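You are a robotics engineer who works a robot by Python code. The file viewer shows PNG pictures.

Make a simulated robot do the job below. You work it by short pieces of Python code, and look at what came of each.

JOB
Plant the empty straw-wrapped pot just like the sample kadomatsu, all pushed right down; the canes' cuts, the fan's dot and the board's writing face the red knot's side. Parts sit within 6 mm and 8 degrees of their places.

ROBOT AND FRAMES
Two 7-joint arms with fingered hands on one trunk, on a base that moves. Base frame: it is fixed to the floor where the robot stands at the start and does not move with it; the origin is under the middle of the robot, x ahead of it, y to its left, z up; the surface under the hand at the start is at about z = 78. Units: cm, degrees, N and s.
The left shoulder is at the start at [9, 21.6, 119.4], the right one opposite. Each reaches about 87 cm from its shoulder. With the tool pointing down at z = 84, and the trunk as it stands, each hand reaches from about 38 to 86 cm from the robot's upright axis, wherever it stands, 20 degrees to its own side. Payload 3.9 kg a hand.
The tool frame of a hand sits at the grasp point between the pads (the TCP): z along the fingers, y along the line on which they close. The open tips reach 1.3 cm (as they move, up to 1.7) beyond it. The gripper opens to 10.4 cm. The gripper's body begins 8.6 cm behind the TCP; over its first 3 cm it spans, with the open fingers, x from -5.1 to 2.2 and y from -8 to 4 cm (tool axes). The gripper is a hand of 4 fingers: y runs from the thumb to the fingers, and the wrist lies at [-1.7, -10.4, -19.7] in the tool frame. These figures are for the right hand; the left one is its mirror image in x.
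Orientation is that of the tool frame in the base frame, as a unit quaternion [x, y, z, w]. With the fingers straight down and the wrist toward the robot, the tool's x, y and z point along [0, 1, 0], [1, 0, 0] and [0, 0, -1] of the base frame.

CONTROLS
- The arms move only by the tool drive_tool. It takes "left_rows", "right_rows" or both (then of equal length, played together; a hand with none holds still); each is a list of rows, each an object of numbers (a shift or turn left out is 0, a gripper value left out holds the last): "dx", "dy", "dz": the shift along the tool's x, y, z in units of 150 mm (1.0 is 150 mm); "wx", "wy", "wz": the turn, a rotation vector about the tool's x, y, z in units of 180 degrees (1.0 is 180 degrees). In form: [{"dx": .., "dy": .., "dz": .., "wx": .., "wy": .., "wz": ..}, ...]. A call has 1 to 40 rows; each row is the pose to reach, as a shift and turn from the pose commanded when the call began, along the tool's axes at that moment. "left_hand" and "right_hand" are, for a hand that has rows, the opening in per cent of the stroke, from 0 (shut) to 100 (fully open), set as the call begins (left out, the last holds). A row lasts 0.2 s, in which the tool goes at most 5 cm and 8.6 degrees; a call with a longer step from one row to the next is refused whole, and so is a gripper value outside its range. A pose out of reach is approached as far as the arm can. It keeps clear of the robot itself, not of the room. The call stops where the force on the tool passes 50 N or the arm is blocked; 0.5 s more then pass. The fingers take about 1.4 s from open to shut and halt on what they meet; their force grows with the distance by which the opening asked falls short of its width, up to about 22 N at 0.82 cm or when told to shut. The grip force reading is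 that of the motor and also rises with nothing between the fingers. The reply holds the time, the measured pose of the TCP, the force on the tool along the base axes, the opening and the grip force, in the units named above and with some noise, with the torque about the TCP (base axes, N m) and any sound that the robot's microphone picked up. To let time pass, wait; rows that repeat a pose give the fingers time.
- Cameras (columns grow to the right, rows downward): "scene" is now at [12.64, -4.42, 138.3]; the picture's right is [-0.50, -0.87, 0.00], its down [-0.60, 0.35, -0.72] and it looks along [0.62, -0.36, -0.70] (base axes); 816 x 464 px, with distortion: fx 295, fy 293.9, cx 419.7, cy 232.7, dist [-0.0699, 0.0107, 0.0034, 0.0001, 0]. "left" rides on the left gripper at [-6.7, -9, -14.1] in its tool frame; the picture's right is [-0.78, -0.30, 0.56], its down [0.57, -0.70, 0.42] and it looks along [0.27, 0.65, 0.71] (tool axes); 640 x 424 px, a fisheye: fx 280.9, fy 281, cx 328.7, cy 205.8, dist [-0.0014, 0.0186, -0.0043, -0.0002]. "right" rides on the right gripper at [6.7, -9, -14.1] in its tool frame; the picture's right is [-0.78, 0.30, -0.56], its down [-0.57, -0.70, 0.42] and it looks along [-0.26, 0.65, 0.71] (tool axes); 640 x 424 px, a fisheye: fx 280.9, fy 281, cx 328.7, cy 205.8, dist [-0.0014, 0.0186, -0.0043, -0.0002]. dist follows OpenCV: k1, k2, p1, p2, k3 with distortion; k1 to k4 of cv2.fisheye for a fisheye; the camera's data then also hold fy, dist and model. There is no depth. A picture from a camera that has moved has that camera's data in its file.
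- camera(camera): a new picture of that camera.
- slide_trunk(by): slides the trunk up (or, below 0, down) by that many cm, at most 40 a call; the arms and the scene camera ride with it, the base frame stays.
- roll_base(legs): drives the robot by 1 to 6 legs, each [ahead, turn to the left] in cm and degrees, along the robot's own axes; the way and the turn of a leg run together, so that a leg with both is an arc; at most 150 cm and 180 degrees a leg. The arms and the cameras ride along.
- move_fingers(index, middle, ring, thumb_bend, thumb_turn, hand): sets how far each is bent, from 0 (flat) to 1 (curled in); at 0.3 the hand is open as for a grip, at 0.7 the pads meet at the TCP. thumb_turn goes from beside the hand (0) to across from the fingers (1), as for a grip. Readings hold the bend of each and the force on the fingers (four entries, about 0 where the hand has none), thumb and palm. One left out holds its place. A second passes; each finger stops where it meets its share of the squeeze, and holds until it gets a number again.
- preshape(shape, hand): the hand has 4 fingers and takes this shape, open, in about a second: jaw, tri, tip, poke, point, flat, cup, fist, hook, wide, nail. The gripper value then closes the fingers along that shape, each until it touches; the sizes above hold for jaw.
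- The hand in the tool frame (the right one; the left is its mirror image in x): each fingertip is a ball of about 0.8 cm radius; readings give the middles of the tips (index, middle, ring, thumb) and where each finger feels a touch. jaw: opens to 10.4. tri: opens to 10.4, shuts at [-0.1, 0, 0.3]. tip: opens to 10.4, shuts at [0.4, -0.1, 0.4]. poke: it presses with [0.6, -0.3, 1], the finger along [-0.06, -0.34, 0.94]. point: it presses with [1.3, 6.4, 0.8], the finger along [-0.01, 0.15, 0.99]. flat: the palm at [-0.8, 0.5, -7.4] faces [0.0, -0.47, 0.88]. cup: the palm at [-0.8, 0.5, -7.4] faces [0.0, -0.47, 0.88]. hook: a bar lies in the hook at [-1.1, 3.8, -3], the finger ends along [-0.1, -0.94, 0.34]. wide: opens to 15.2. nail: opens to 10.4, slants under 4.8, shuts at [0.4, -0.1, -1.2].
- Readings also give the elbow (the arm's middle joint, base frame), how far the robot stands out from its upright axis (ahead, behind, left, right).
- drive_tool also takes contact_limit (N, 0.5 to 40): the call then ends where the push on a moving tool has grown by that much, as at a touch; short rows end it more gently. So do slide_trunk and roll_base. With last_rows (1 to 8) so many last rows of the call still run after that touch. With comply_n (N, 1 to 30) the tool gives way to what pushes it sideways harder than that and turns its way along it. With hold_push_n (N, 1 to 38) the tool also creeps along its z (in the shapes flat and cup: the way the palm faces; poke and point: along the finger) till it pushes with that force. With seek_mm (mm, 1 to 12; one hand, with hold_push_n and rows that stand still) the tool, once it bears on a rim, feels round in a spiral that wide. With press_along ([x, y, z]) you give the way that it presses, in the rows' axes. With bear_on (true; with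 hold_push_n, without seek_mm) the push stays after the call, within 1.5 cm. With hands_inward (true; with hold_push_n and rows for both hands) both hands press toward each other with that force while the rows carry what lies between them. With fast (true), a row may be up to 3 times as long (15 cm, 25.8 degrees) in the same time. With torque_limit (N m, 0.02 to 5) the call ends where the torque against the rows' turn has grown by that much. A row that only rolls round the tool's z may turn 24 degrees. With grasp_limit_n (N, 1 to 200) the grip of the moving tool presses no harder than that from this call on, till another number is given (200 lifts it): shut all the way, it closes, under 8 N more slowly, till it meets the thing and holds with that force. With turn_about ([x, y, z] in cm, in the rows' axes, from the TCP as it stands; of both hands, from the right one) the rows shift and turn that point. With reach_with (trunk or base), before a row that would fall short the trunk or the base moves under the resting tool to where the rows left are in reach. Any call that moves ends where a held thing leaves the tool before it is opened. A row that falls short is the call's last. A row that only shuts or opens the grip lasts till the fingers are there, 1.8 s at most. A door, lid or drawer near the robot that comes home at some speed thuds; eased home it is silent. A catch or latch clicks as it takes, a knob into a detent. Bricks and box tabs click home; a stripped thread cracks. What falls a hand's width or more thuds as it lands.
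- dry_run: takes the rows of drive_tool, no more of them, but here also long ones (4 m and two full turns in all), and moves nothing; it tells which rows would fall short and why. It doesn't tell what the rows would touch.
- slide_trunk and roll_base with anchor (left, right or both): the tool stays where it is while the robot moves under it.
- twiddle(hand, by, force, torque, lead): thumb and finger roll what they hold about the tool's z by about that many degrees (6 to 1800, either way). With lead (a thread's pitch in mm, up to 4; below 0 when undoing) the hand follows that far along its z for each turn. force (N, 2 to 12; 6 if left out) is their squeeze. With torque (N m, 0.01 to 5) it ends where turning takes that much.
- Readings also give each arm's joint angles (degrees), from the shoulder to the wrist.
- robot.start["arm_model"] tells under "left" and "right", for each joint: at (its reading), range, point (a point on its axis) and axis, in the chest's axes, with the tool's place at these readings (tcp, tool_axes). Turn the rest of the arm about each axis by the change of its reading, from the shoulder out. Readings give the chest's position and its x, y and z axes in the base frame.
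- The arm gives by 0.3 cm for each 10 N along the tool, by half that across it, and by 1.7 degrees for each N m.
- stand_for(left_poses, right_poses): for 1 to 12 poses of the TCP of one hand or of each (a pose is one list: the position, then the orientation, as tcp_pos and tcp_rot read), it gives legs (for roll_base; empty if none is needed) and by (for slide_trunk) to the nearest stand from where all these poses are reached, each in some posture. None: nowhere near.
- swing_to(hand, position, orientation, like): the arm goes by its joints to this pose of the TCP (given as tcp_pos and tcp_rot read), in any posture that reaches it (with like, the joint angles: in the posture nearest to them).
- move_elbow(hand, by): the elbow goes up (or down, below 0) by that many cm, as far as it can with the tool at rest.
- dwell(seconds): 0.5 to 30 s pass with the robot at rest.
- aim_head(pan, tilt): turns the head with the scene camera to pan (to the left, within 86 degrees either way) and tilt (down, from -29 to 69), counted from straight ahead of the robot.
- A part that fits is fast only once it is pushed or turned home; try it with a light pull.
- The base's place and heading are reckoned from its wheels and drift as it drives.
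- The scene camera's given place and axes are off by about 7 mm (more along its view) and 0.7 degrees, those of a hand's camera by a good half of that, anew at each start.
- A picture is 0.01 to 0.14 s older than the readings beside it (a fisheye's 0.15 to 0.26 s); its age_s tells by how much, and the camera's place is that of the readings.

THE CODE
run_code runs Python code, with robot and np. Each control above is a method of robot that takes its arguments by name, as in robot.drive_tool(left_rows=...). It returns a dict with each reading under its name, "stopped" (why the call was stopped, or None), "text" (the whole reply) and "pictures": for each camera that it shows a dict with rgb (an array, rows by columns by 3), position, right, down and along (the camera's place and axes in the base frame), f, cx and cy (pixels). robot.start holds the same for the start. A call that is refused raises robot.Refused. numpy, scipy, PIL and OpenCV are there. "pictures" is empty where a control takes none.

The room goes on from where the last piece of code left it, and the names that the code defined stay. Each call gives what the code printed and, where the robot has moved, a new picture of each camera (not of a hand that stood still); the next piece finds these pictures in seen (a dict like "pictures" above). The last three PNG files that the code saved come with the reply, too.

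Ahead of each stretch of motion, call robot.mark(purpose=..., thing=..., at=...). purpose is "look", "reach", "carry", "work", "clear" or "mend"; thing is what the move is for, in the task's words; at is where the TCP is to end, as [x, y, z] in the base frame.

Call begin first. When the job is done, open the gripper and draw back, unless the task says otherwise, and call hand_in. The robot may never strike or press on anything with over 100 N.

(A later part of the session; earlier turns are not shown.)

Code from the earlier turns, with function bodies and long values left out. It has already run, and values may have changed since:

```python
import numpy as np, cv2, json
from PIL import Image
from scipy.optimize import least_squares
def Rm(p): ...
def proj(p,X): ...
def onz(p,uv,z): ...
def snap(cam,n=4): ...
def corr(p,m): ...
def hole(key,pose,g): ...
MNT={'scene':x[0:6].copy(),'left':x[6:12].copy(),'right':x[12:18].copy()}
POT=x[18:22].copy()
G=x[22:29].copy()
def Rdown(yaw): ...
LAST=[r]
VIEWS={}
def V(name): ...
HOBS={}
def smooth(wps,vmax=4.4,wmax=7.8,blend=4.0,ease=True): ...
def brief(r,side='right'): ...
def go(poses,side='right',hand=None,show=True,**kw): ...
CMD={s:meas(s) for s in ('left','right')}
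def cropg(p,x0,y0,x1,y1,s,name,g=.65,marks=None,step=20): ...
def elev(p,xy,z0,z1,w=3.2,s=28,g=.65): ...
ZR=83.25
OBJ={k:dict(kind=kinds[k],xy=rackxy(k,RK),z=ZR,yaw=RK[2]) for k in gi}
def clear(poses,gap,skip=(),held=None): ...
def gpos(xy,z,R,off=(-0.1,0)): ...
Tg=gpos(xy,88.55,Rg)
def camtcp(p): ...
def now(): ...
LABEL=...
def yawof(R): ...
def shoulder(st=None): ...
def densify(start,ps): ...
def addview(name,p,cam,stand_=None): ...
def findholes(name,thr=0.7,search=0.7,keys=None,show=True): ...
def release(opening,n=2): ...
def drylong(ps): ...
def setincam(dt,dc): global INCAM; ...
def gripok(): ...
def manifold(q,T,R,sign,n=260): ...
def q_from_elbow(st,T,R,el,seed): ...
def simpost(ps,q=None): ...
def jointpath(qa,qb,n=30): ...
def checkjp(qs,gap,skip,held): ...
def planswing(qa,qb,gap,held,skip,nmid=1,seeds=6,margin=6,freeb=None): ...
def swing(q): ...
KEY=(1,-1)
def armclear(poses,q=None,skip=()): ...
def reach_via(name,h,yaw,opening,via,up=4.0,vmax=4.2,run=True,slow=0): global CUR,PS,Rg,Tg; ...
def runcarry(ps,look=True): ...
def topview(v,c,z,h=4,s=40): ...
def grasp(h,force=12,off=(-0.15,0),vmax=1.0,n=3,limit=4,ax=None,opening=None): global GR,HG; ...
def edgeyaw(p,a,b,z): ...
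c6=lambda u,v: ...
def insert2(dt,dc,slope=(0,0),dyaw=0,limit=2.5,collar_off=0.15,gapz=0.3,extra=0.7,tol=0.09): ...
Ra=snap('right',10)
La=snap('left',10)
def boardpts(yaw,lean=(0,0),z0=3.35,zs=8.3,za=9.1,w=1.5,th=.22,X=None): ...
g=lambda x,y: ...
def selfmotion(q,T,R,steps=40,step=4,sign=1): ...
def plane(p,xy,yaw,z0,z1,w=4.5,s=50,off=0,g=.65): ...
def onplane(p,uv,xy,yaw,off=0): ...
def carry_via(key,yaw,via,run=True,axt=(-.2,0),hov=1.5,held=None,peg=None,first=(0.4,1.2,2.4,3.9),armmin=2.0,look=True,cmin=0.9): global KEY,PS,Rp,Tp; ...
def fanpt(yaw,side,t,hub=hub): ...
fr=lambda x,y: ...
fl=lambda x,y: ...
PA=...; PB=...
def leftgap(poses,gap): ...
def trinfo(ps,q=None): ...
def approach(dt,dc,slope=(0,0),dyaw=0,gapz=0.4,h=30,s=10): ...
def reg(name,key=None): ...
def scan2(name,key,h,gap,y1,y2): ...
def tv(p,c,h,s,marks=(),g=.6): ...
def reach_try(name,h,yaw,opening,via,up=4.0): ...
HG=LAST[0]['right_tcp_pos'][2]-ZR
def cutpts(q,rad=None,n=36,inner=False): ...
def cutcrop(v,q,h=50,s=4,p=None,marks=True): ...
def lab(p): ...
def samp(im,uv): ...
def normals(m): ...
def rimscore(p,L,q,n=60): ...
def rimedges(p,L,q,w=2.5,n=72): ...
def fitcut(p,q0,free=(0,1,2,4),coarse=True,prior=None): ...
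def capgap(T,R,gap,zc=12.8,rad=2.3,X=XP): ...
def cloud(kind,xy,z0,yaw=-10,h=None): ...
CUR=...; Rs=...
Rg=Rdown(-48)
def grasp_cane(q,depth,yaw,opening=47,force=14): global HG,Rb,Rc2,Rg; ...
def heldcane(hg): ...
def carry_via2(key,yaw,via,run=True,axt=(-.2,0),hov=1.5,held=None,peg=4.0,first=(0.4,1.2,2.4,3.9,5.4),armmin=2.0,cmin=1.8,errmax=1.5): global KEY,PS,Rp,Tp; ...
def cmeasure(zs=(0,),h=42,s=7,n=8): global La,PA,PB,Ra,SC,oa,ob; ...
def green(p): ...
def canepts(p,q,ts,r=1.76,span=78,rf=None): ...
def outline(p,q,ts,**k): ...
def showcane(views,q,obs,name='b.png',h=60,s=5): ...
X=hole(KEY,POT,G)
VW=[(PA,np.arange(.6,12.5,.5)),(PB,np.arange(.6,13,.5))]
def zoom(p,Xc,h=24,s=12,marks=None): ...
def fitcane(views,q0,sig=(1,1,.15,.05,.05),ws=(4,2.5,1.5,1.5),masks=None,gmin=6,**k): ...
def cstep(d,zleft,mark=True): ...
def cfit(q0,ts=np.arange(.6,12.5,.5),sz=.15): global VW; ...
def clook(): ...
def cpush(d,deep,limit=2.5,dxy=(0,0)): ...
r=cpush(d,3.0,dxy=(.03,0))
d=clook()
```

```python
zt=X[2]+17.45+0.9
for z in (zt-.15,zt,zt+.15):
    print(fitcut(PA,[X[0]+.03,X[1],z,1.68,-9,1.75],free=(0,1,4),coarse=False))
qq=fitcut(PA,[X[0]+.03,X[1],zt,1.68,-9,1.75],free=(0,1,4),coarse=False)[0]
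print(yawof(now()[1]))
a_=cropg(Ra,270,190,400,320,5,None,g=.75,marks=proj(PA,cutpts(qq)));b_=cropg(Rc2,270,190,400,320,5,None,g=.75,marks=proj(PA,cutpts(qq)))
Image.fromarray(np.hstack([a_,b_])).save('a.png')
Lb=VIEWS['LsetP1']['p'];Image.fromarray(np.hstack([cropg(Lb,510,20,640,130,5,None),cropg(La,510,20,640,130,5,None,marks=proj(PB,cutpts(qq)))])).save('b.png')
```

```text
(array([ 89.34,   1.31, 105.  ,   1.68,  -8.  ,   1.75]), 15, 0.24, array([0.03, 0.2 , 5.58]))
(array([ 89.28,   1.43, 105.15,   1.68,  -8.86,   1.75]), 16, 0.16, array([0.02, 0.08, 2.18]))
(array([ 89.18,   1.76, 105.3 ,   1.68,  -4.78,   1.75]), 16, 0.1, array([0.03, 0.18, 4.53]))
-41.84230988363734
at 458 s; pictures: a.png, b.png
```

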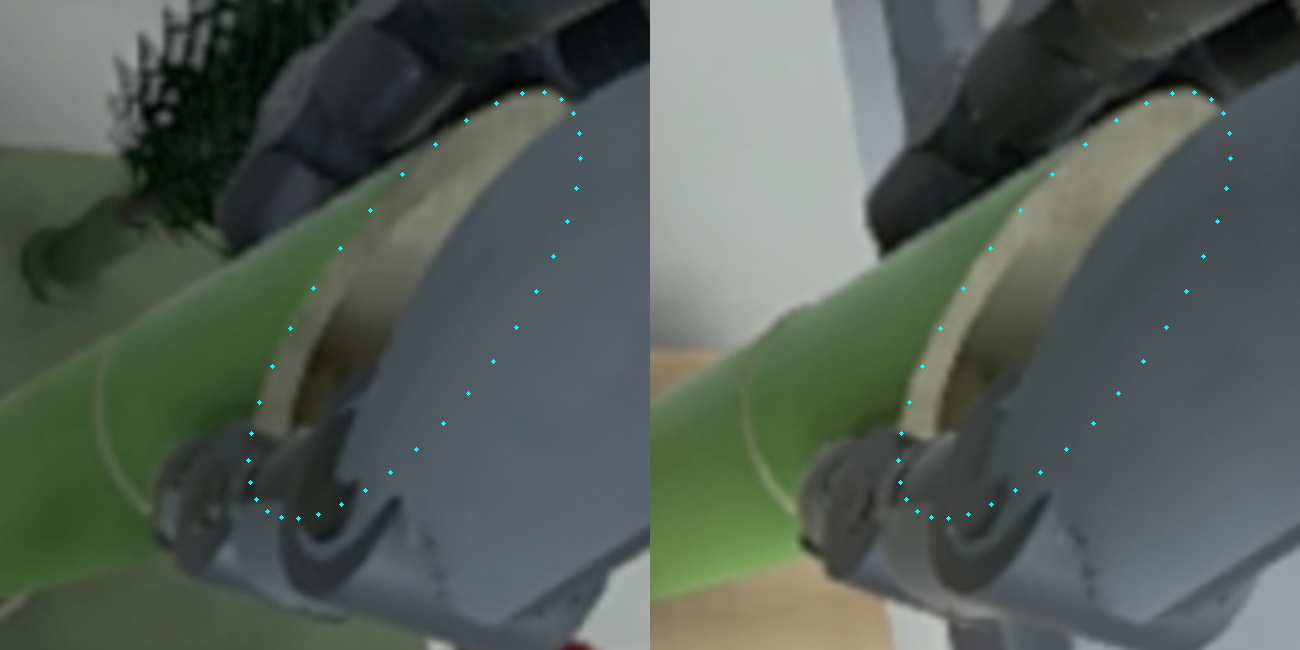

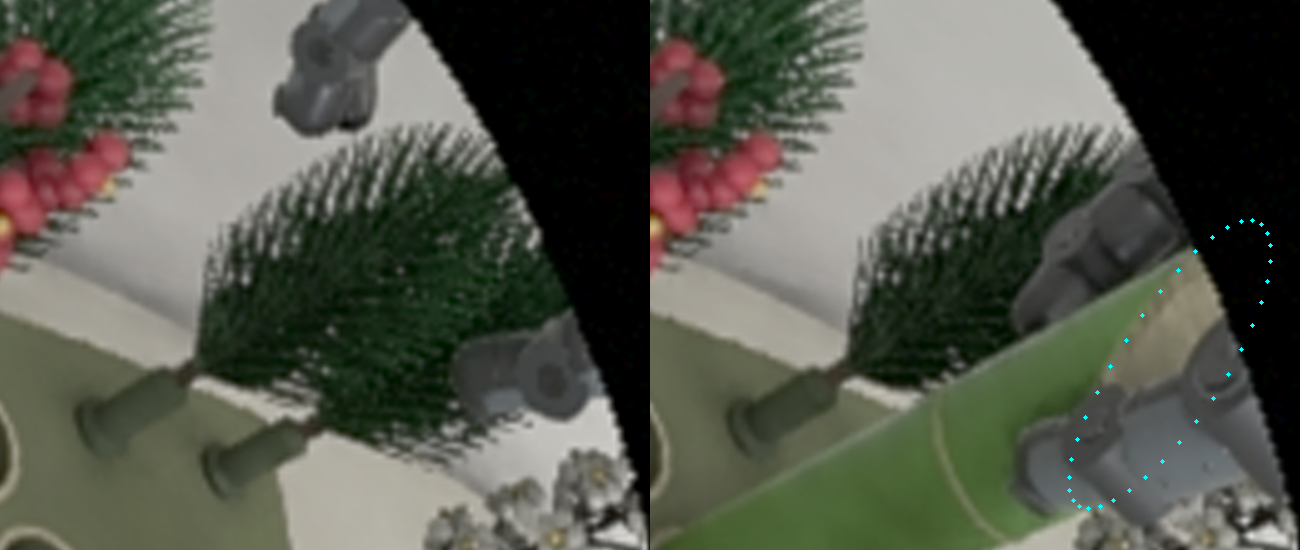

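```python
La0=La;PB0=PB
release(39,n=3);cmeasure()
Image.fromarray(np.hstack([elev(PB0,X[:2],X[2]-1,X[2]+17,w=4,s=45),elev(PB,X[:2],X[2]-1,X[2]+17,w=4,s=45)])).save('b.png')
for z in (17.3,17.45,17.6): print(fitcut(PA,[X[0],X[1],X[2]+z,1.68,-9,1.75],free=(0,1,4),coarse=False))
cropg(Ra,250,160,410,320,5,'a.png',marks=proj(PA,cutpts([X[0],X[1],X[2]+17.45,1.68,-8.8,1.75])))
```

```text
open 3.95 [-0.7, 0.6, 0.1]
holes ['cB', 'cL'] ['cB']
(array([ 89.56,   1.19, 104.1 ,   1.68, -10.34,   1.75]), 26, 0.23, array([0.01, 0.02, 0.84]))
(array([ 89.51,   1.32, 104.25,   1.68, -11.31,   1.75]), 24, 0.17, array([0.01, 0.04, 1.4 ]))
(array([ 89.45,   1.48, 104.4 ,   1.68,  -9.25,   1.75]), 27, 0.15, array([0.01, 0.01, 0.54]))
at 460 s; pictures: scene, right, b.png, a.png
```

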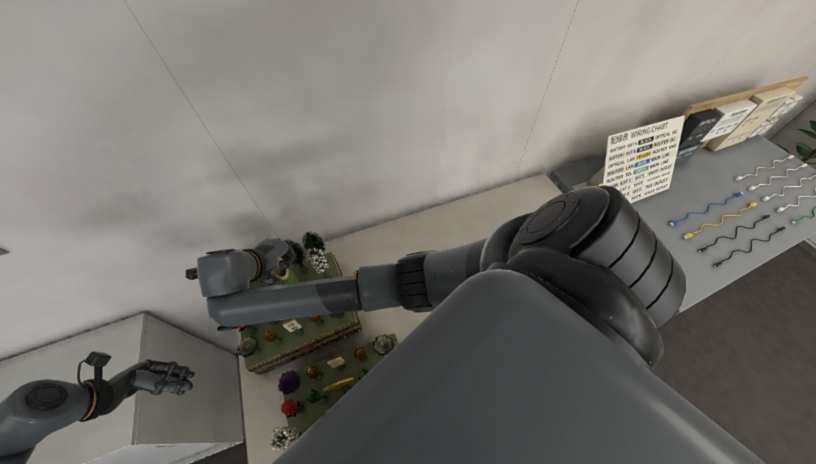

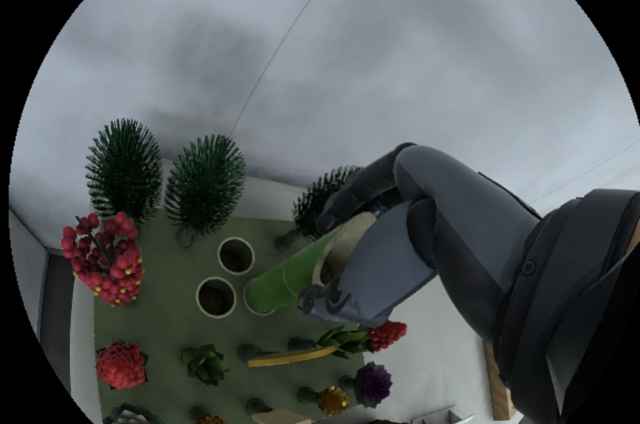

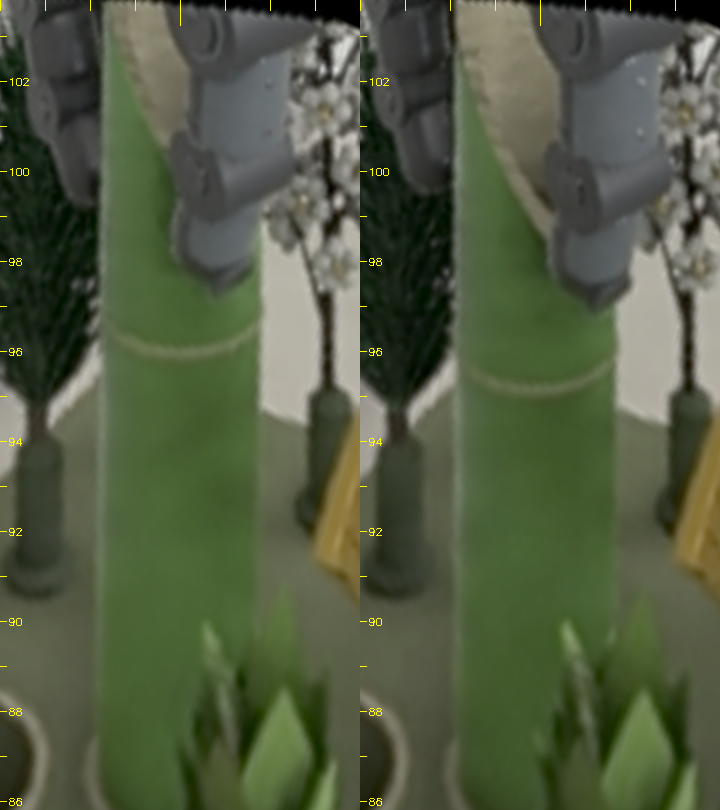

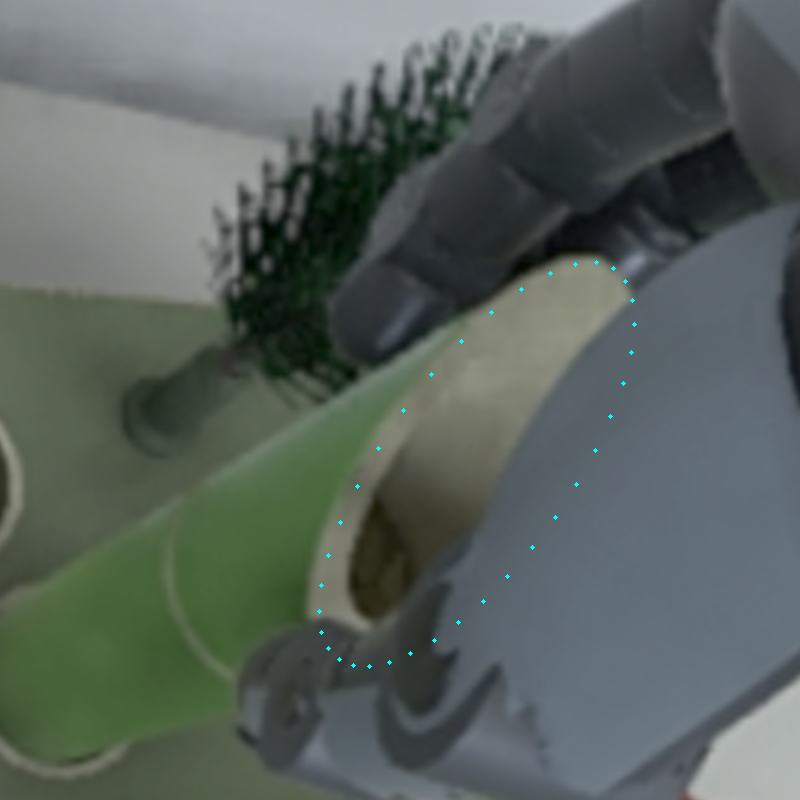

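```python
OBJ['caneM']['xy']=np.array([60.14,-61.35]);OBJ['caneT']['xy']=np.array([57.6,-73.0])
def scanc(name,key,yaws,gap=4.8):
    o=OBJ[name];sh=shoulder(None);X2=hole(key,POT,G)
    for yaw in yaws:
        th=np.radians(yaw+12.5);dep=min(6.2,max(2.94*(1+np.cos(th))+.35,2.94*(1-np.cos(abs(th)+np.radians(25)))+.3));h=o['h']-dep
        R1=Rdown(yaw);R2=Rdown(yaw+3.7)
        c1=clear([(gpos(o['xy'],ZR+h+dz,R1),R1) for dz in (0,1,2,4,6,8)],gap,(name,));ps=[(gpos(X2[:2],X2[2]+h+dz,R2),R2) for dz in (0,1,2,4,6,10)];c2=clear(ps,gap-.4,(name,))
        print(yaw,'dep',round(dep,1),'rack',c1[:2],round(np.linalg.norm(np.r_[o['xy'],ZR+h]+R1@[-1.7,-10.4,-19.7]-sh)),'pot',c2[:2],round(np.linalg.norm(ps[0][0]+R2@[-1.7,-10.4,-19.7]-sh)))
scanc('caneM','cL',range(-70,81,10))
sv=dict(OBJ['caneM']);OBJ['caneM'].update(xy=hole('cL',POT,G)[:2],z=POT[2],yaw=POT[3]);print('tall');scanc('caneT','cB',range(-70,81,10));OBJ['caneM']=sv
print(LAST[0]['right_joint angles'])
```

```text
-70 dep 4.9 rack (4.49, 'caneT') 37 pot (0.8, 'caneS') 60
-60 dep 5.3 rack (4.5, 'caneT') 37 pot (0.46, 'caneS') 59
-50 dep 5.6 rack (4.44, 'caneT') 38 pot (0.55, 'caneS') 57
-40 dep 5.9 rack (4.59, 'caneT') 39 pot (0.94, 'caneS') 56
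-30 dep 6.1 rack (4.83, 'caneT') 41 pot (1.43, 'caneS') 54
-20 dep 6.2 rack (5.07, 'caneT') 42 pot (1.67, 'pine3') 53
-10 dep 6.2 rack (5.07, 'caneT') 44 pot (1.53, 'pine3') 52
0 dep 6.2 rack (4.91, 'caneT') 45 pot (1.55, 'pine3') 51
10 dep 6.0 rack (4.61, 'caneT') 47 pot (1.76, 'pine3') 50
20 dep 5.8 rack (4.15, 'caneT') 48 pot (1.89, 'pine3') 50
30 dep 5.5 rack (3.47, 'caneT') 49 pot (2.04, 'pine3') 50
40 dep 5.1 rack (2.91, 'caneT') 51 pot (2.37, 'pine3') 50
50 dep 4.6 rack (2.56, 'caneT') 52 pot (2.62, 'caneS') 51
60 dep 4.2 rack (2.48, 'caneT') 53 pot (2.5, 'caneS') 52
70 dep 4.1 rack (2.4, 'caneT') 53 pot (2.15, 'caneS') 53
80 dep 4.6 rack (2.25, 'caneT') 54 pot (1.48, 'caneS') 55
tall
-70 dep 4.9 rack (22.03, 'yellow') 43 pot (0.75, 'caneM') 60
-60 dep 5.3 rack (22.23, 'yellow') 44 pot (0.17, 'caneM') 58
-50 dep 5.6 rack (22.5, 'yellow') 45 pot (-0.25, 'caneM') 56
-40 dep 5.9 rack (22.48, 'yellow') 46 pot (-0.37, 'caneM') 55
-30 dep 6.1 rack (21.91, 'yellow') 48 pot (-0.2, 'caneM') 53
-20 dep 6.2 rack (21.42, 'yellow') 49 pot (0.15, 'caneM') 52
-10 dep 6.2 rack (21.02, 'yellow') 51 pot (0.58, 'caneM') 51
0 dep 6.2 rack (20.69, 'yellow') 53 pot (1.05, 'caneM') 50
10 dep 6.0 rack (20.51, 'yellow') 54 pot (1.59, 'caneM') 49
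20 dep 5.8 rack (20.45, 'yellow') 56 pot (2.15, 'caneM') 49
30 dep 5.5 rack (20.53, 'yellow') 57 pot (2.73, 'caneM') 50
40 dep 5.1 rack (20.75, 'yellow') 59 pot (3.0, 'caneM') 50
50 dep 4.6 rack (21.09, 'yellow') 60 pot (2.64, 'caneM') 51
60 dep 4.2 rack (21.55, 'yellow') 61 pot (2.38, 'caneM') 52
70 dep 4.1 rack (21.81, 'yellow') 61 pot (1.97, 'caneM') 54
80 dep 4.6 rack (21.81, 'yellow') 62 pot (1.25, 'caneM') 56
[30.6, 4.3, -49.9, 73.3, -9.6, -97.9, 103.4]
at 460 s; pictures: none, as the robot has not moved
```

```python
hM=23.35-5.8
for via in ([((0,0,110),0),((86,-18,112),-15),((78,-42,113),10),((60.1,-61.3,113),20)],
            [((0,0,110),0),((87,-18,112),-20),((81,-44,113),0),((60.1,-61.3,113),20)]):
    reach_try('caneM',hM,20,39,via,up=7.9)
```

```text
posture q2max 56 q6max -50 end [-56, 40, 39, 103, 95, -54, -59]
25 rows; every row is in reach | leave (-0.45, 'pine1') | way (1.35, 'caneM', 62) (1.93, 'caneS', 0) | grip (4.14, 'caneT') | arm (8.8, 'caneT', 25)
   min [ -65.    4.  -50.   74.  -10. -110.  -59.] max [ 33.  56.  54. 138. 100. -50. 103.] err 0.37
   posture q2max 54 q6max -53 end [-55, 39, 39, 103, 94, -55, -59]
25 rows; every row is in reach | leave (-0.45, 'pine1') | way (1.35, 'caneM', 62) (2.03, 'caneS', 0) | grip (4.14, 'caneT') | arm (8.8, 'caneT', 25)
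   min [ -64.    4.  -50.   74.  -10. -110.  -59.] max [ 33.  54.  54. 134.  99. -53. 103.] err 0.01
at 460 s; pictures: scene
```

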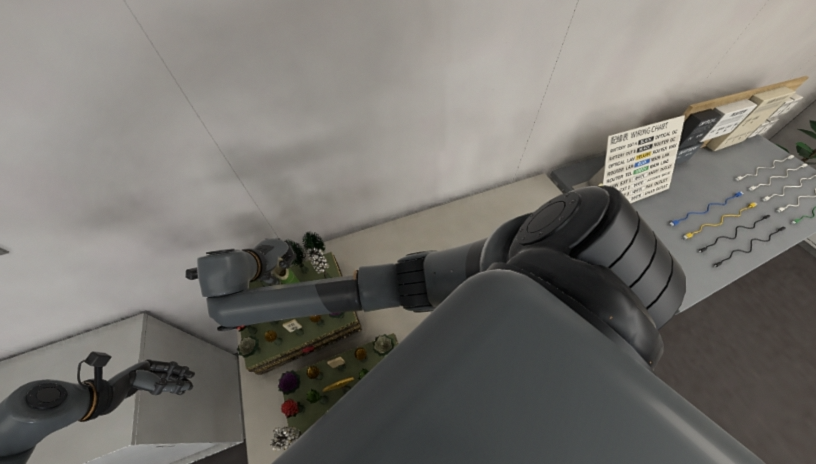

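```python
def reach_cane(name,h,yaw,opening,zleave,via,up=7.9,shift=.3,run=True):
    global Tg,Rg,CUR,Rs
    o=OBJ[name];Rg=Rdown(yaw);Tg=gpos(o['xy'],ZR+h,Rg);T,R=now();CMD['right']=(T,R);ey=R[:,1]*[1,1,0]
    f=[(T+[0,0,z]+ey*shift*s,R) for z,s in ((0.6,0),(1.7,.4),(3.2,1))]
    W=[(np.r_[f[-1][0][:2],zleave],R)]+[(np.array(a[:3],float),Rdown(a[3])) for a in via]+[(Tg+[0,0,up],Rg)];ps=f+smooth([f[-1]]+W,4.2,8,3.0)
    dn=densify((T,R),ps);far=[q for q in dn if np.linalg.norm(q[0][:2]-T[:2])>1];c=clear(far,opening*.104+.3,());a=armclear(ps+[(Tg,Rg)])[0];d=drylong(ps+[(Tg,Rg)]);print(len(ps),d,c,a);trinfo(ps)
    if run and 'every row' in d and c[0]>1.0 and a[0]>2:
        robot.mark(purpose='reach',thing=LABEL[name]+' in the rack',at=[float(v) for v in Tg]);CUR=name;go(ps,hand=opening);print(LAST[0]['right_joint angles'])
        Rs=snap('right',8);addview('Rs'+name,Rs,'right',1);p=V('Rs'+name)
        q,n_,e,sd=fitcut(p,[*o['xy'],ZR+o['h'],1.68,-12.5,1.76]);print(q,n_,e,sd,camtcp(Rs)[0])
        cropg(Rs,200,190,380,350,5,'a.png',marks=proj(p,cutpts(q)));return q
qM=reach_cane('caneM',hM,20,39,110.5,[(87,-18,112,-20),(81,-44,113,0),(60.1,-61.3,113,20)],up=8.1)
```

```text
posture q2max 54 q6max -53 end [-55, 39, 39, 103, 94, -55, -59]
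26 every row is in reach (1.6, 'caneM', 60, [-1.2, 3.0, 0.4]) (8.8, 'caneT', 26, [51.0, -66.0, 120.0])
   min [ -64.    4.  -50.   74.  -10. -111.  -52.] max [ 33.  54.  54. 134.  99. -53. 103.] err 0.0
t=465.4 stop=None pos=[60.05, -61.28, 108.97] F=[0.6, 0.9, -0.1] M=[0.02, 0.0, -0.02] gap=3.95 ff=[0.0, 0.0, 0.0, 0.1, 0.1, 0.0]
[-48.7, 29.3, 54.9, 112.8, 85.9, -74.8, -52.6]
[ 59.93 -61.53 106.25   1.68 -12.79   1.76] 63 0.13 [0.03 0.01 0.04 0.69] [ 60.08 -61.43 108.73]
at 465 s; pictures: scene, right, a.png
```

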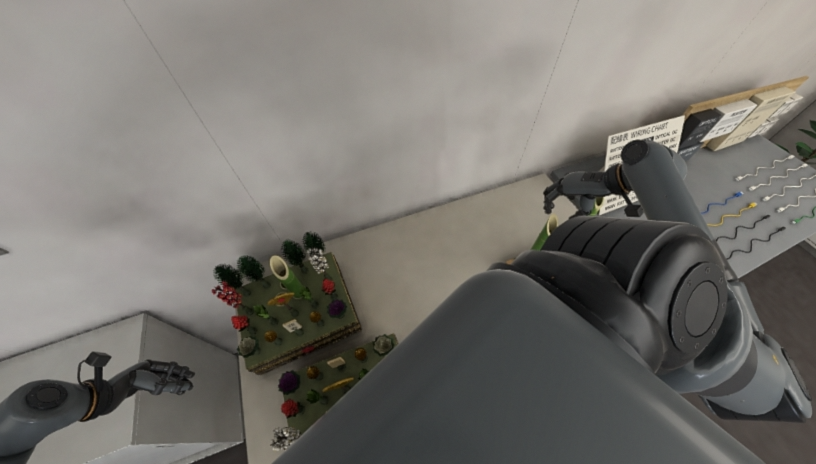

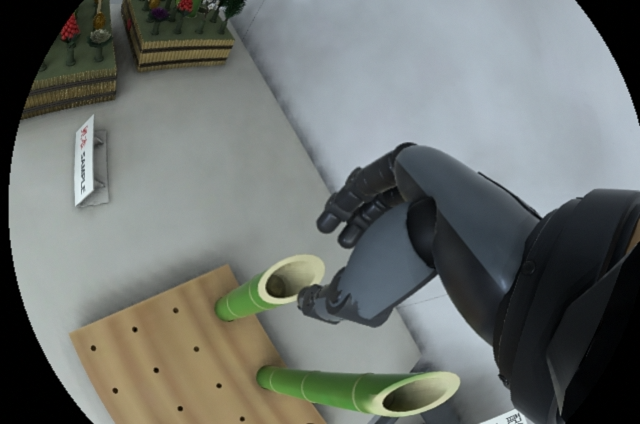

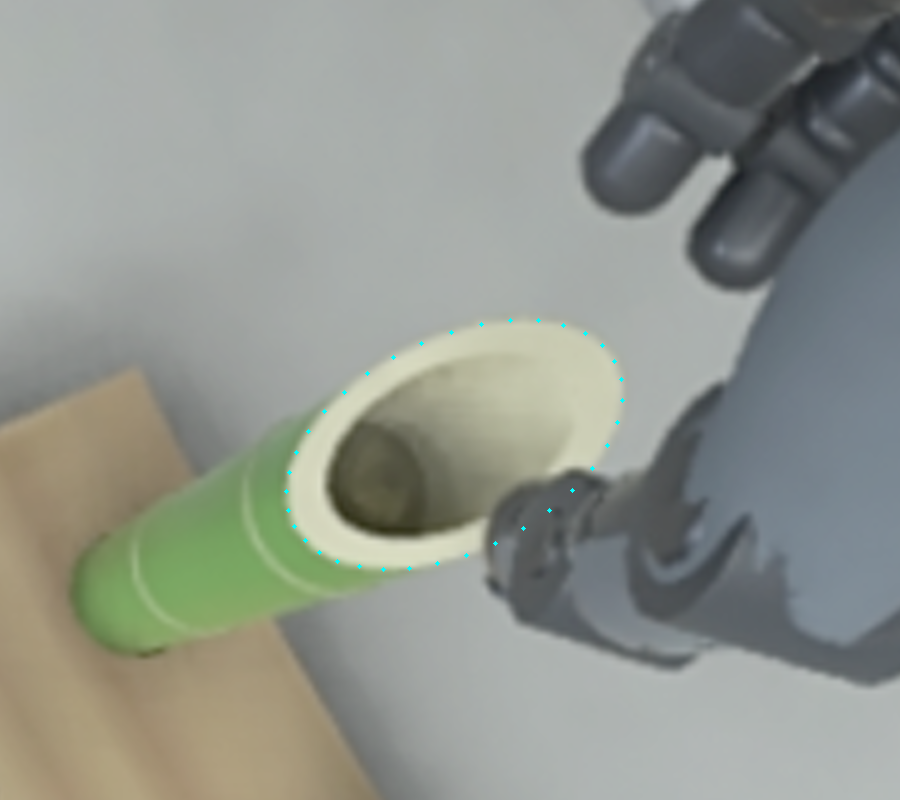

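```python
Sc=snap('scene',10);addview('Sc1',Sc,'scene',1);findholes('Sc1',show=False);Ps=reg('Sc1','cR');XR=hole('cR',POT,G)
qq,n_,e,sd=fitcut(Ps,[XR[0],XR[1],XR[2]+17.45,1.68,-9,1.75]);print('short cane in scene',qq-np.r_[XR,0,0,0],n_,e,sd,list(HOBS['Sc1']))
Image.fromarray(cutcrop('scene',qq,30,10,p=Ps)).save('b.png')
qM=fitcut(V('RscaneM'),qM[:5].tolist()+[1.75])[0];print(qM)
ok=grasp_cane(qM,5.8,20);print(ok,gripok())
for P_ in (Rb,Rc2): print(fitcut(corr(P_,MNT['right']),qM,free=(0,1,4),coarse=False),yawof(now()[1]))
```

```text
short cane in scene [  0.53   0.31  17.22   1.68 -28.34   1.75] 67 0.27 [0.36 0.08 0.5  1.58] []
[ 59.88 -61.52 106.33   1.68 -13.03   1.75]
t=469.2 stop=None pos=[59.77, -61.2, 100.83] F=[-0.1, 0.7, -0.4] M=[-0.03, 0.03, -0.02] gap=4.63 ff=[0.1, 0.0, 0.0, 0.0, 0.0, 0.0]
t=471.1 stop=None pos=[59.7, -61.16, 100.78] F=[-0.1, 1.4, 0.9] M=[0.04, 0.0, 0.02] gap=2.76 ff=[3.9, 5.8, 0.0, 0.0, 9.2, 0.1] mean [0.12, 0.08, 0.07]
tips [[0.81, 1.82, 0.37], [-1.08, 2.11, 0.44], [-3.0, -0.57, -6.21], [-0.06, -2.43, 0.34]] touch [[0.44, 1.51, 0.38], [-1.02, 1.7, 0.41], None, [-0.17, -1.79, 0.27]] HG 17.53
True True
(array([ 60.13, -61.38, 106.33,   1.68,  -8.98,   1.75]), 36, 0.18, array([0.01, 0.01, 0.6 ])) 20.047241302095294
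(array([ 59.76, -61.62, 106.33,   1.68, -10.62,   1.75]), 28, 0.15, array([0.01, 0.01, 0.84])) 20.047241302095294
at 471 s; pictures: scene, right, b.png, a.png
```

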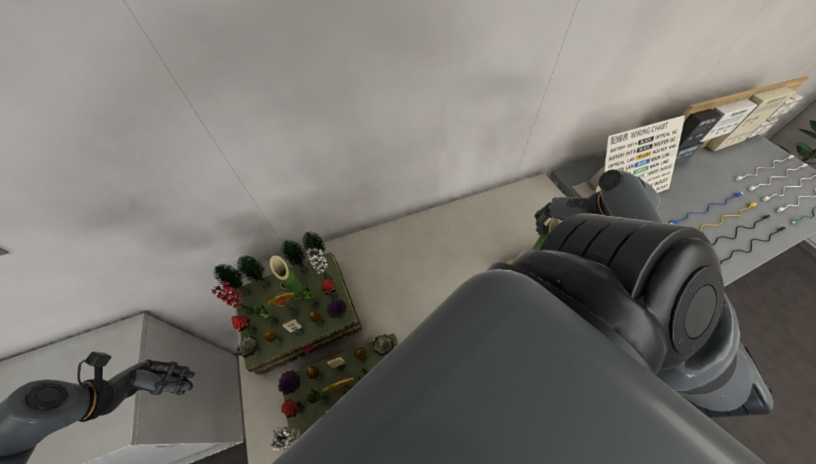

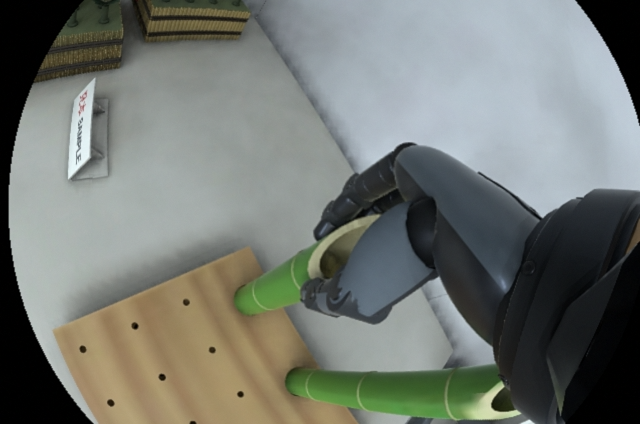

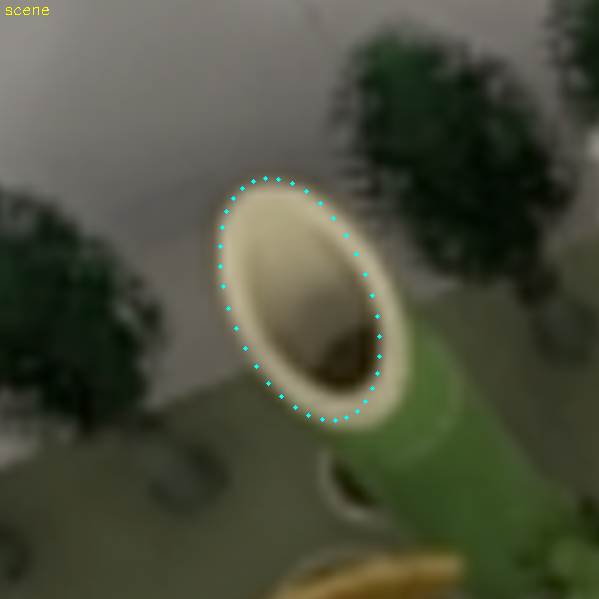

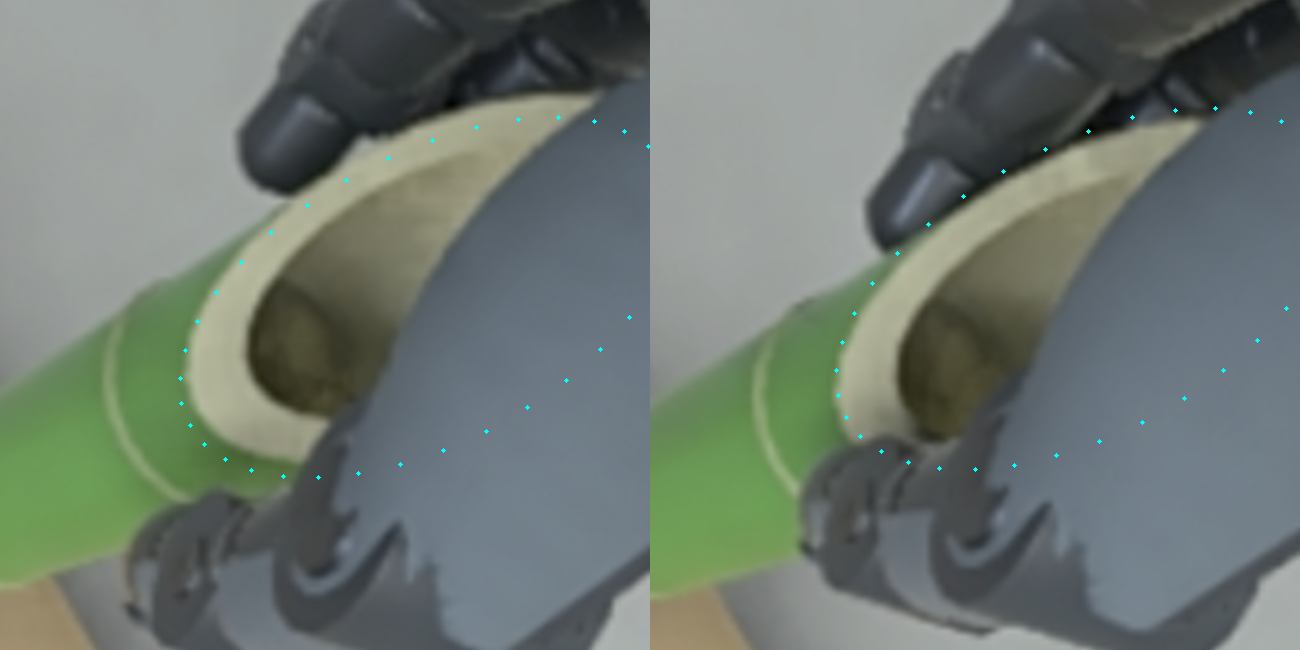

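```python
q0=np.array([XR[0],XR[1],XR[2]+17.45,1.68,-9,1.75]);m0=proj(Ps,cutpts(qq)).mean(0)+np.array([1.2,0.4])
s_=least_squares(lambda x:np.r_[proj(Ps,cutpts(q0+np.r_[x,0,0,0])).mean(0)-m0,x*.05],np.zeros(3));q0[:3]+=s_.x
qq2,n_,e,sd=fitcut(Ps,q0,coarse=False,free=(0,1,2,4,5));print(qq2-np.r_[XR,0,0,0],n_,e,sd);Image.fromarray(cutcrop('scene',qq2,30,10,p=Ps)).save('b.png')
hc=heldcane(HG)
for via in ([109,(66,-54,112,28),(80,-36,117,40),(82,-14,123,45),(82.5,5,124,35),(123,28)],
            [109,(66,-54,112,28),(84,-36,122,35),(88,-16,129,32),(129,26)]):
    carry_via2('cL',25,via,run=False,hov=1.6,held=hc)
```

```text
[ 0.22  0.08 17.61  1.68 -7.7   1.5 ] 70 0.24 [0.29 0.06 0.37 2.   0.02]
   posture q2max 59 q6max -66 end [37, 27, -60, 95, 16, -66, 56]
[32] rows; every row is in reach | way (1.32, 'caneS', 72, [-0.2, 0.0, 19.6]) mid (1.82, 'caneS', 59, [-1.6, 0.0, 21.2]) | seat (1.98, 'pine3') | arm (9.2, 'caneT', 0, [51.0, -66.0, 121.0]) 
   min [-49.  27. -57. 102.  20. -91. -60.] max [ 48.  59.  54. 142.  86. -69.  54.] err 0.0
   posture q2max 68 q6max -64 end [42, 31, -66, 96, 19, -64, 62]
[33] rows; every row is in reach | way (1.39, 'caneS', 75, [-0.2, 0.0, 19.6]) mid (3.1, 'caneS', 57, [-1.6, 0.0, 21.2]) | seat (1.98, 'pine3') | arm (9.2, 'caneT', 0, [51.0, -66.0, 121.0]) 
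   min [-49.  27. -63. 103.  24. -89. -60.] max [ 58.  68.  54. 134.  86. -69.  60.] err 0.0
at 471 s; pictures: scene, b.png
```

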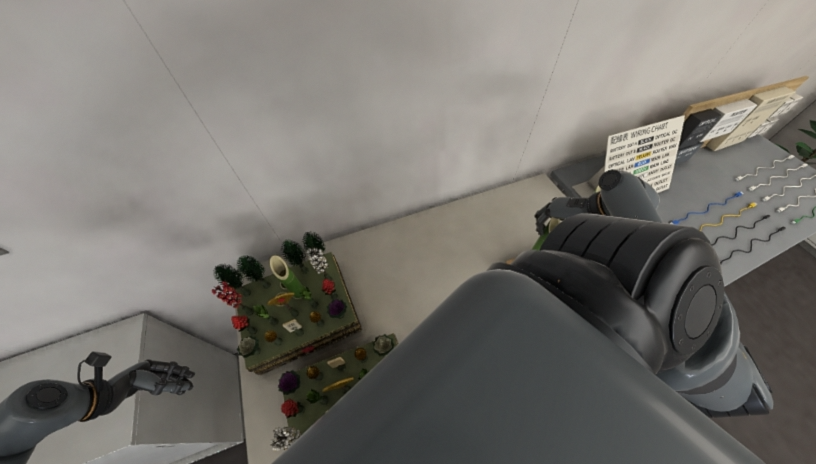

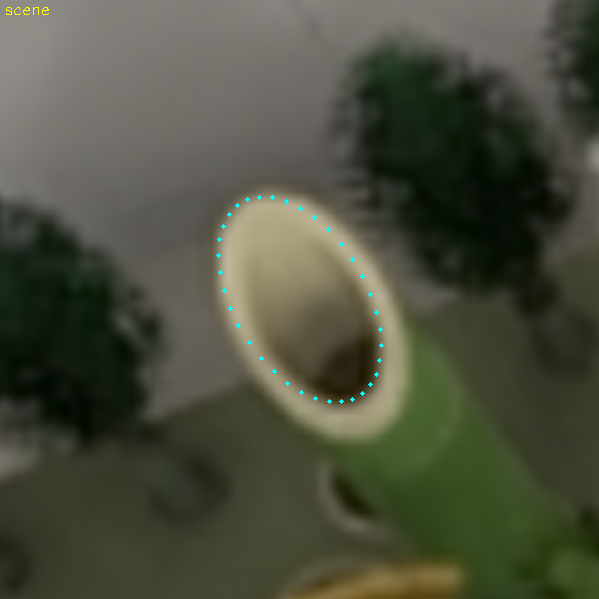

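```python
ok=carry_via2('cL',25,[109,(66,-54,112,28),(84,-36,122,35),(88,-16,129,32),(129,26)],run=True,hov=1.6,held=hc,axt=(-.75,0));print(ok)
if ok:
    cmeasure();X=hole(KEY,POT,G);print(LAST[0]['right_finger forces'])
    zf=LAST[0]['right_tcp_pos'][2]-HG-4;VW=[(PA,np.arange(.6,17,.6)),(PB,np.arange(.6,15,.6))]
    q,n_,e,sd,obs=fitcane(VW,np.r_[X[0]-.25,X[1]+.5,zf,0,0],sig=(1,1,.4,.05,.05),r=1.76,ws=(5,3,2,1.5,1.5));print((q-np.r_[X,0,0]).round(3).tolist(),n_,e,sd,'expected z',zf-X[2]);showcane(VW,q,obs)
    Image.fromarray(np.hstack([zoom(PA,X+[0,0,1.5],marks=outline(PA,q,np.arange(.6,4,.5),r=1.76)[0][::2])[0],zoom(PB,X+[0,0,2],marks=outline(PB,q,np.arange(.6,4,.5),r=1.76)[0][::2])[0]])).save('c.png')
```

```text
posture q2max 68 q6max -64 end [43, 31, -67, 96, 19, -64, 62]
[33] rows; every row is in reach | way (1.85, 'caneS', 86, [-0.2, 0.0, 12.6]) mid (3.16, 'plumW', 48, [1.2, 0.0, 21.2]) | seat (1.98, 'pine3') | arm (9.2, 'caneT', 0, [51.0, -66.0, 121.0]) 
   min [-49.  27. -63. 103.  24. -90. -60.] max [ 58.  68.  54. 134.  86. -69.  61.] err 0.0
t=478.2 stop=None pos=[90.12, 6.86, 110.26] F=[0.5, -0.5, -1.5] M=[-0.01, 0.02, -0.01] gap=2.6 ff=[4.9, 8.7, 0.2, 0.0, 12.2, 0.1]
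tips [[0.8, 1.74, 0.41], [-1.08, 2.11, 0.44], [-2.98, -0.42, -6.54], [-0.09, -2.42, 0.33]] q [45.1, 32.5, -62.0, 102.4, 23.5, -71.4, 59.6]
True
holes [] []
[4.9, 8.7, 0.2, 0.0, 12.2, 0.1]
[-0.141, 0.264, 2.369, -0.024, 0.004] [74, 17] 0.21 [0.02 0.02 0.06 0.   0.  ] expected z 1.928456750836645
at 478 s; pictures: scene, right, a.png, b.png, c.png
```

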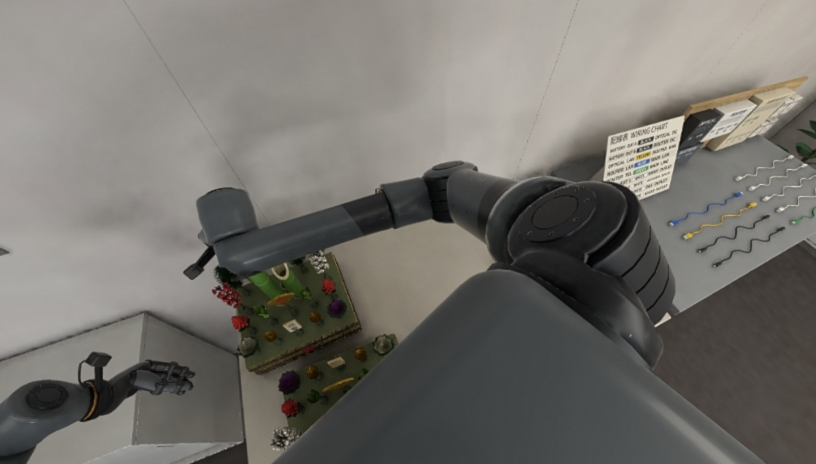

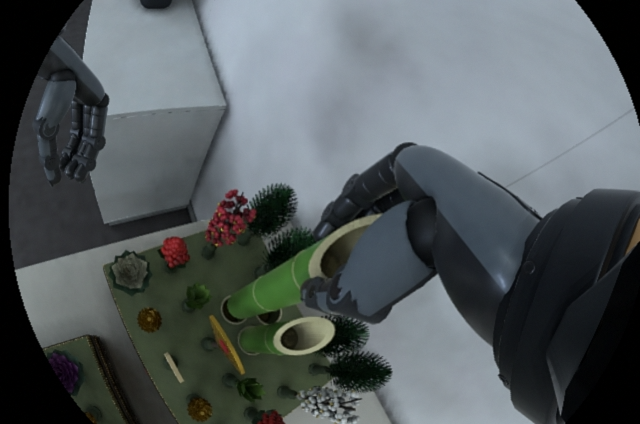

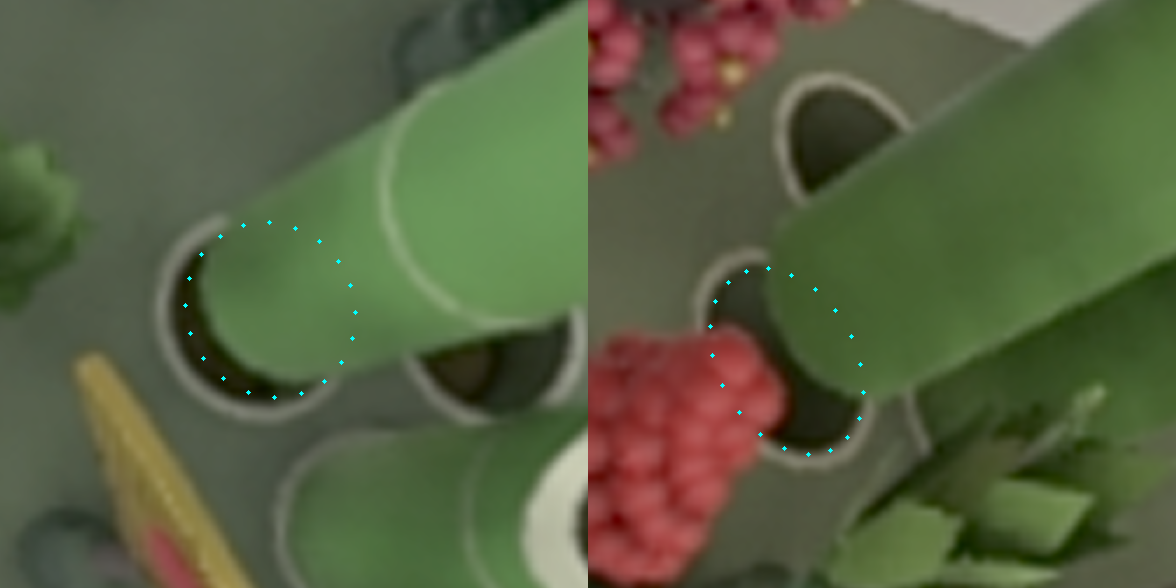

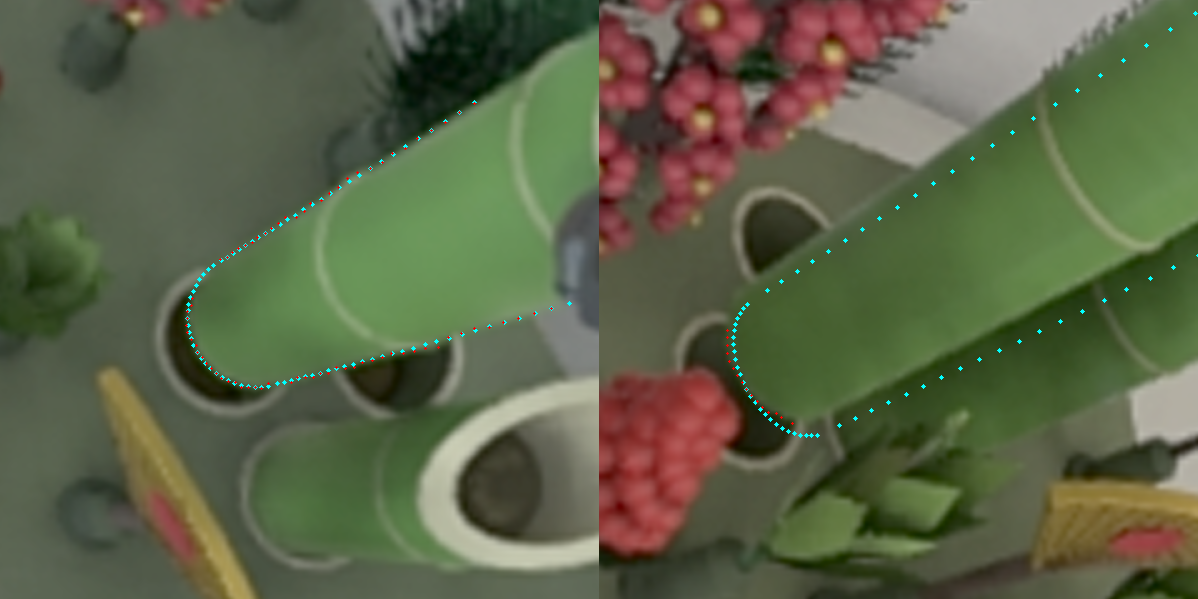

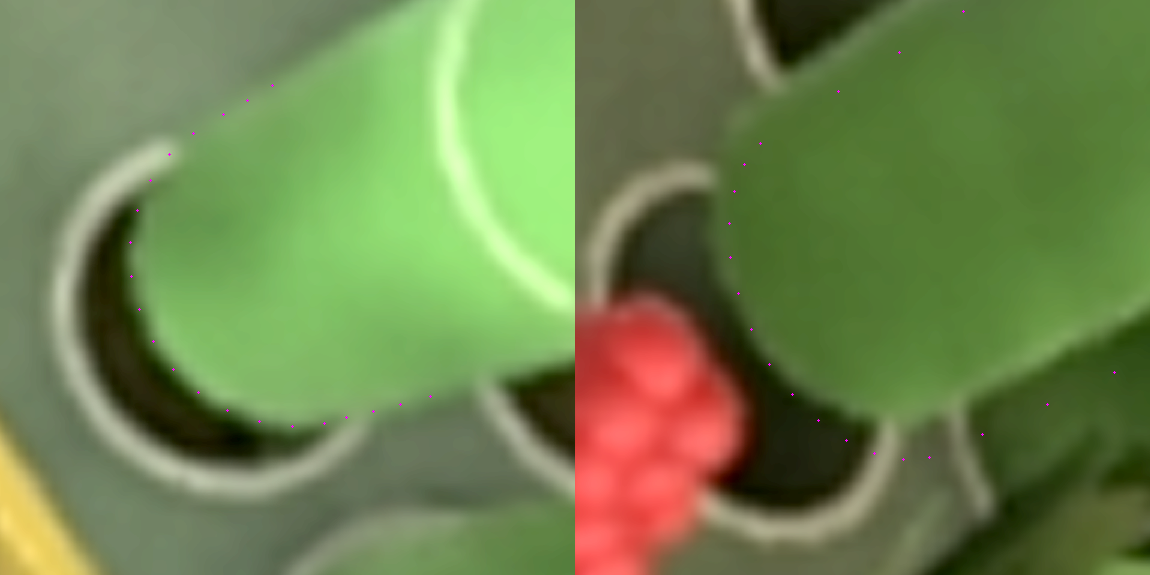

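```python
def regring(p,keys=('cL','cR','cB'),rr=1.935,ws=(.55,.3,.2),sig=.15,ret=False):
    f=cv2.GaussianBlur(p['rgb'].astype(np.float32),(0,0),.45);Y=f.mean(2).astype(np.float32);Gn=((f[...,1]-(f[...,0]+f[...,2])/2)/(f[...,1]+8)).astype(np.float32);Rd=((f[...,0]-f[...,1])/(f[...,1]+8)).astype(np.float32)
    an=np.linspace(0,2*np.pi,72,endpoint=False);C=np.repeat([hole(k,POT,G) for k in keys],72,0);U=np.tile(np.c_[np.cos(an),np.sin(an),0*an],(len(keys),1));m=np.zeros(6)
    for w in ws:
        pc=corr(p,m);rs=np.arange(-w-.26,w+.261,.02);P=C[:,None]+U[:,None]*(rr+rs)[None,:,None];uv=proj(pc,P.reshape(-1,3)).reshape(len(C),-1,2);S=np.log(samp(Y,uv)+6)
        a=S[:,13:-13]-S[:,:-26];b=S[:,13:-13]-S[:,26:];sc=S[:,13:-13]*1.0+np.minimum(a,b)*.3;k=sc.argmax(1);i=np.arange(len(C));E=uv[i,k+13]
        ok=(k>0)&(k<a.shape[1]-1)&(np.minimum(a,b)[i,k]>.14)&(samp(Gn,E[None])[0]<.16)&(np.abs(samp(Rd,E[None])[0])<.09)
        out=uv[i,np.minimum(k+13+16,uv.shape[1]-1)];ok&=(samp(Gn,out[None])[0]<.24)
        def res(x):
            Pq_=onz(corr(p,x),E[ok],POT[2]);return np.r_[(np.linalg.norm((Pq_-C[ok])[:,:2],axis=1)-rr)/.04,x/sig]
        s=least_squares(res,m,loss='cauchy');m=s.x
    print('   rings',int(ok.sum()),'res',round(float(np.median(np.abs(s.fun))*.04),3),m.round(2))
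    return (corr(p,m),E[ok]) if ret else corr(p,m)
PA,EA=regring(V('Ra'),ret=True);PB,EB=regring(V('La'),ret=True)
Image.fromarray(np.hstack([zoom(PA,X+[1.5,-2,0],40,7,marks=EA)[0],zoom(PB,X+[1.5,-2,0],40,7,marks=EB)[0]])).save('a.png')
VW=[(PA,np.arange(.6,17,.6)),(PB,np.arange(.6,15,.6))]
q,n_,e,sd,obs=fitcane(VW,np.r_[X[0]+.25,X[1]+.5,zf+.1,0,0],sig=(1,1,.4,.05,.05),r=1.76,ws=(5,3,2,1.5,1.5));print((q-np.r_[X,0,0]).round(3).tolist(),n_,e,sd,'expected z',zf-X[2]);showcane(VW,q,obs)
qs_,n_,e,sd=fitcut(PA,[XR[0],XR[1],XR[2]+17.45,1.68,-9,1.76]);print('short cane',qs_-np.r_[XR,0,0,0],n_,e,sd);Image.fromarray(cutcrop('R',qs_,50,5,p=PA)).save('c.png')
```

```text
rings 72 res 0.023 [ 0.1   0.06  0.66 -0.05 -0.   -0.01]
   rings 71 res 0.034 [ 0.41 -0.11  0.48  0.03  0.02  0.01]
[0.25, 0.159, 2.146, -0.014, 0.004] [75, 41] 0.2 [0.02 0.01 0.03 0.   0.  ] expected z 1.928456750836645
short cane [  0.06   0.13  17.41   1.68 -11.83   1.76] 72 0.13 [0.03 0.02 0.06 0.67]
at 478 s; pictures: a.png, b.png, c.png
```

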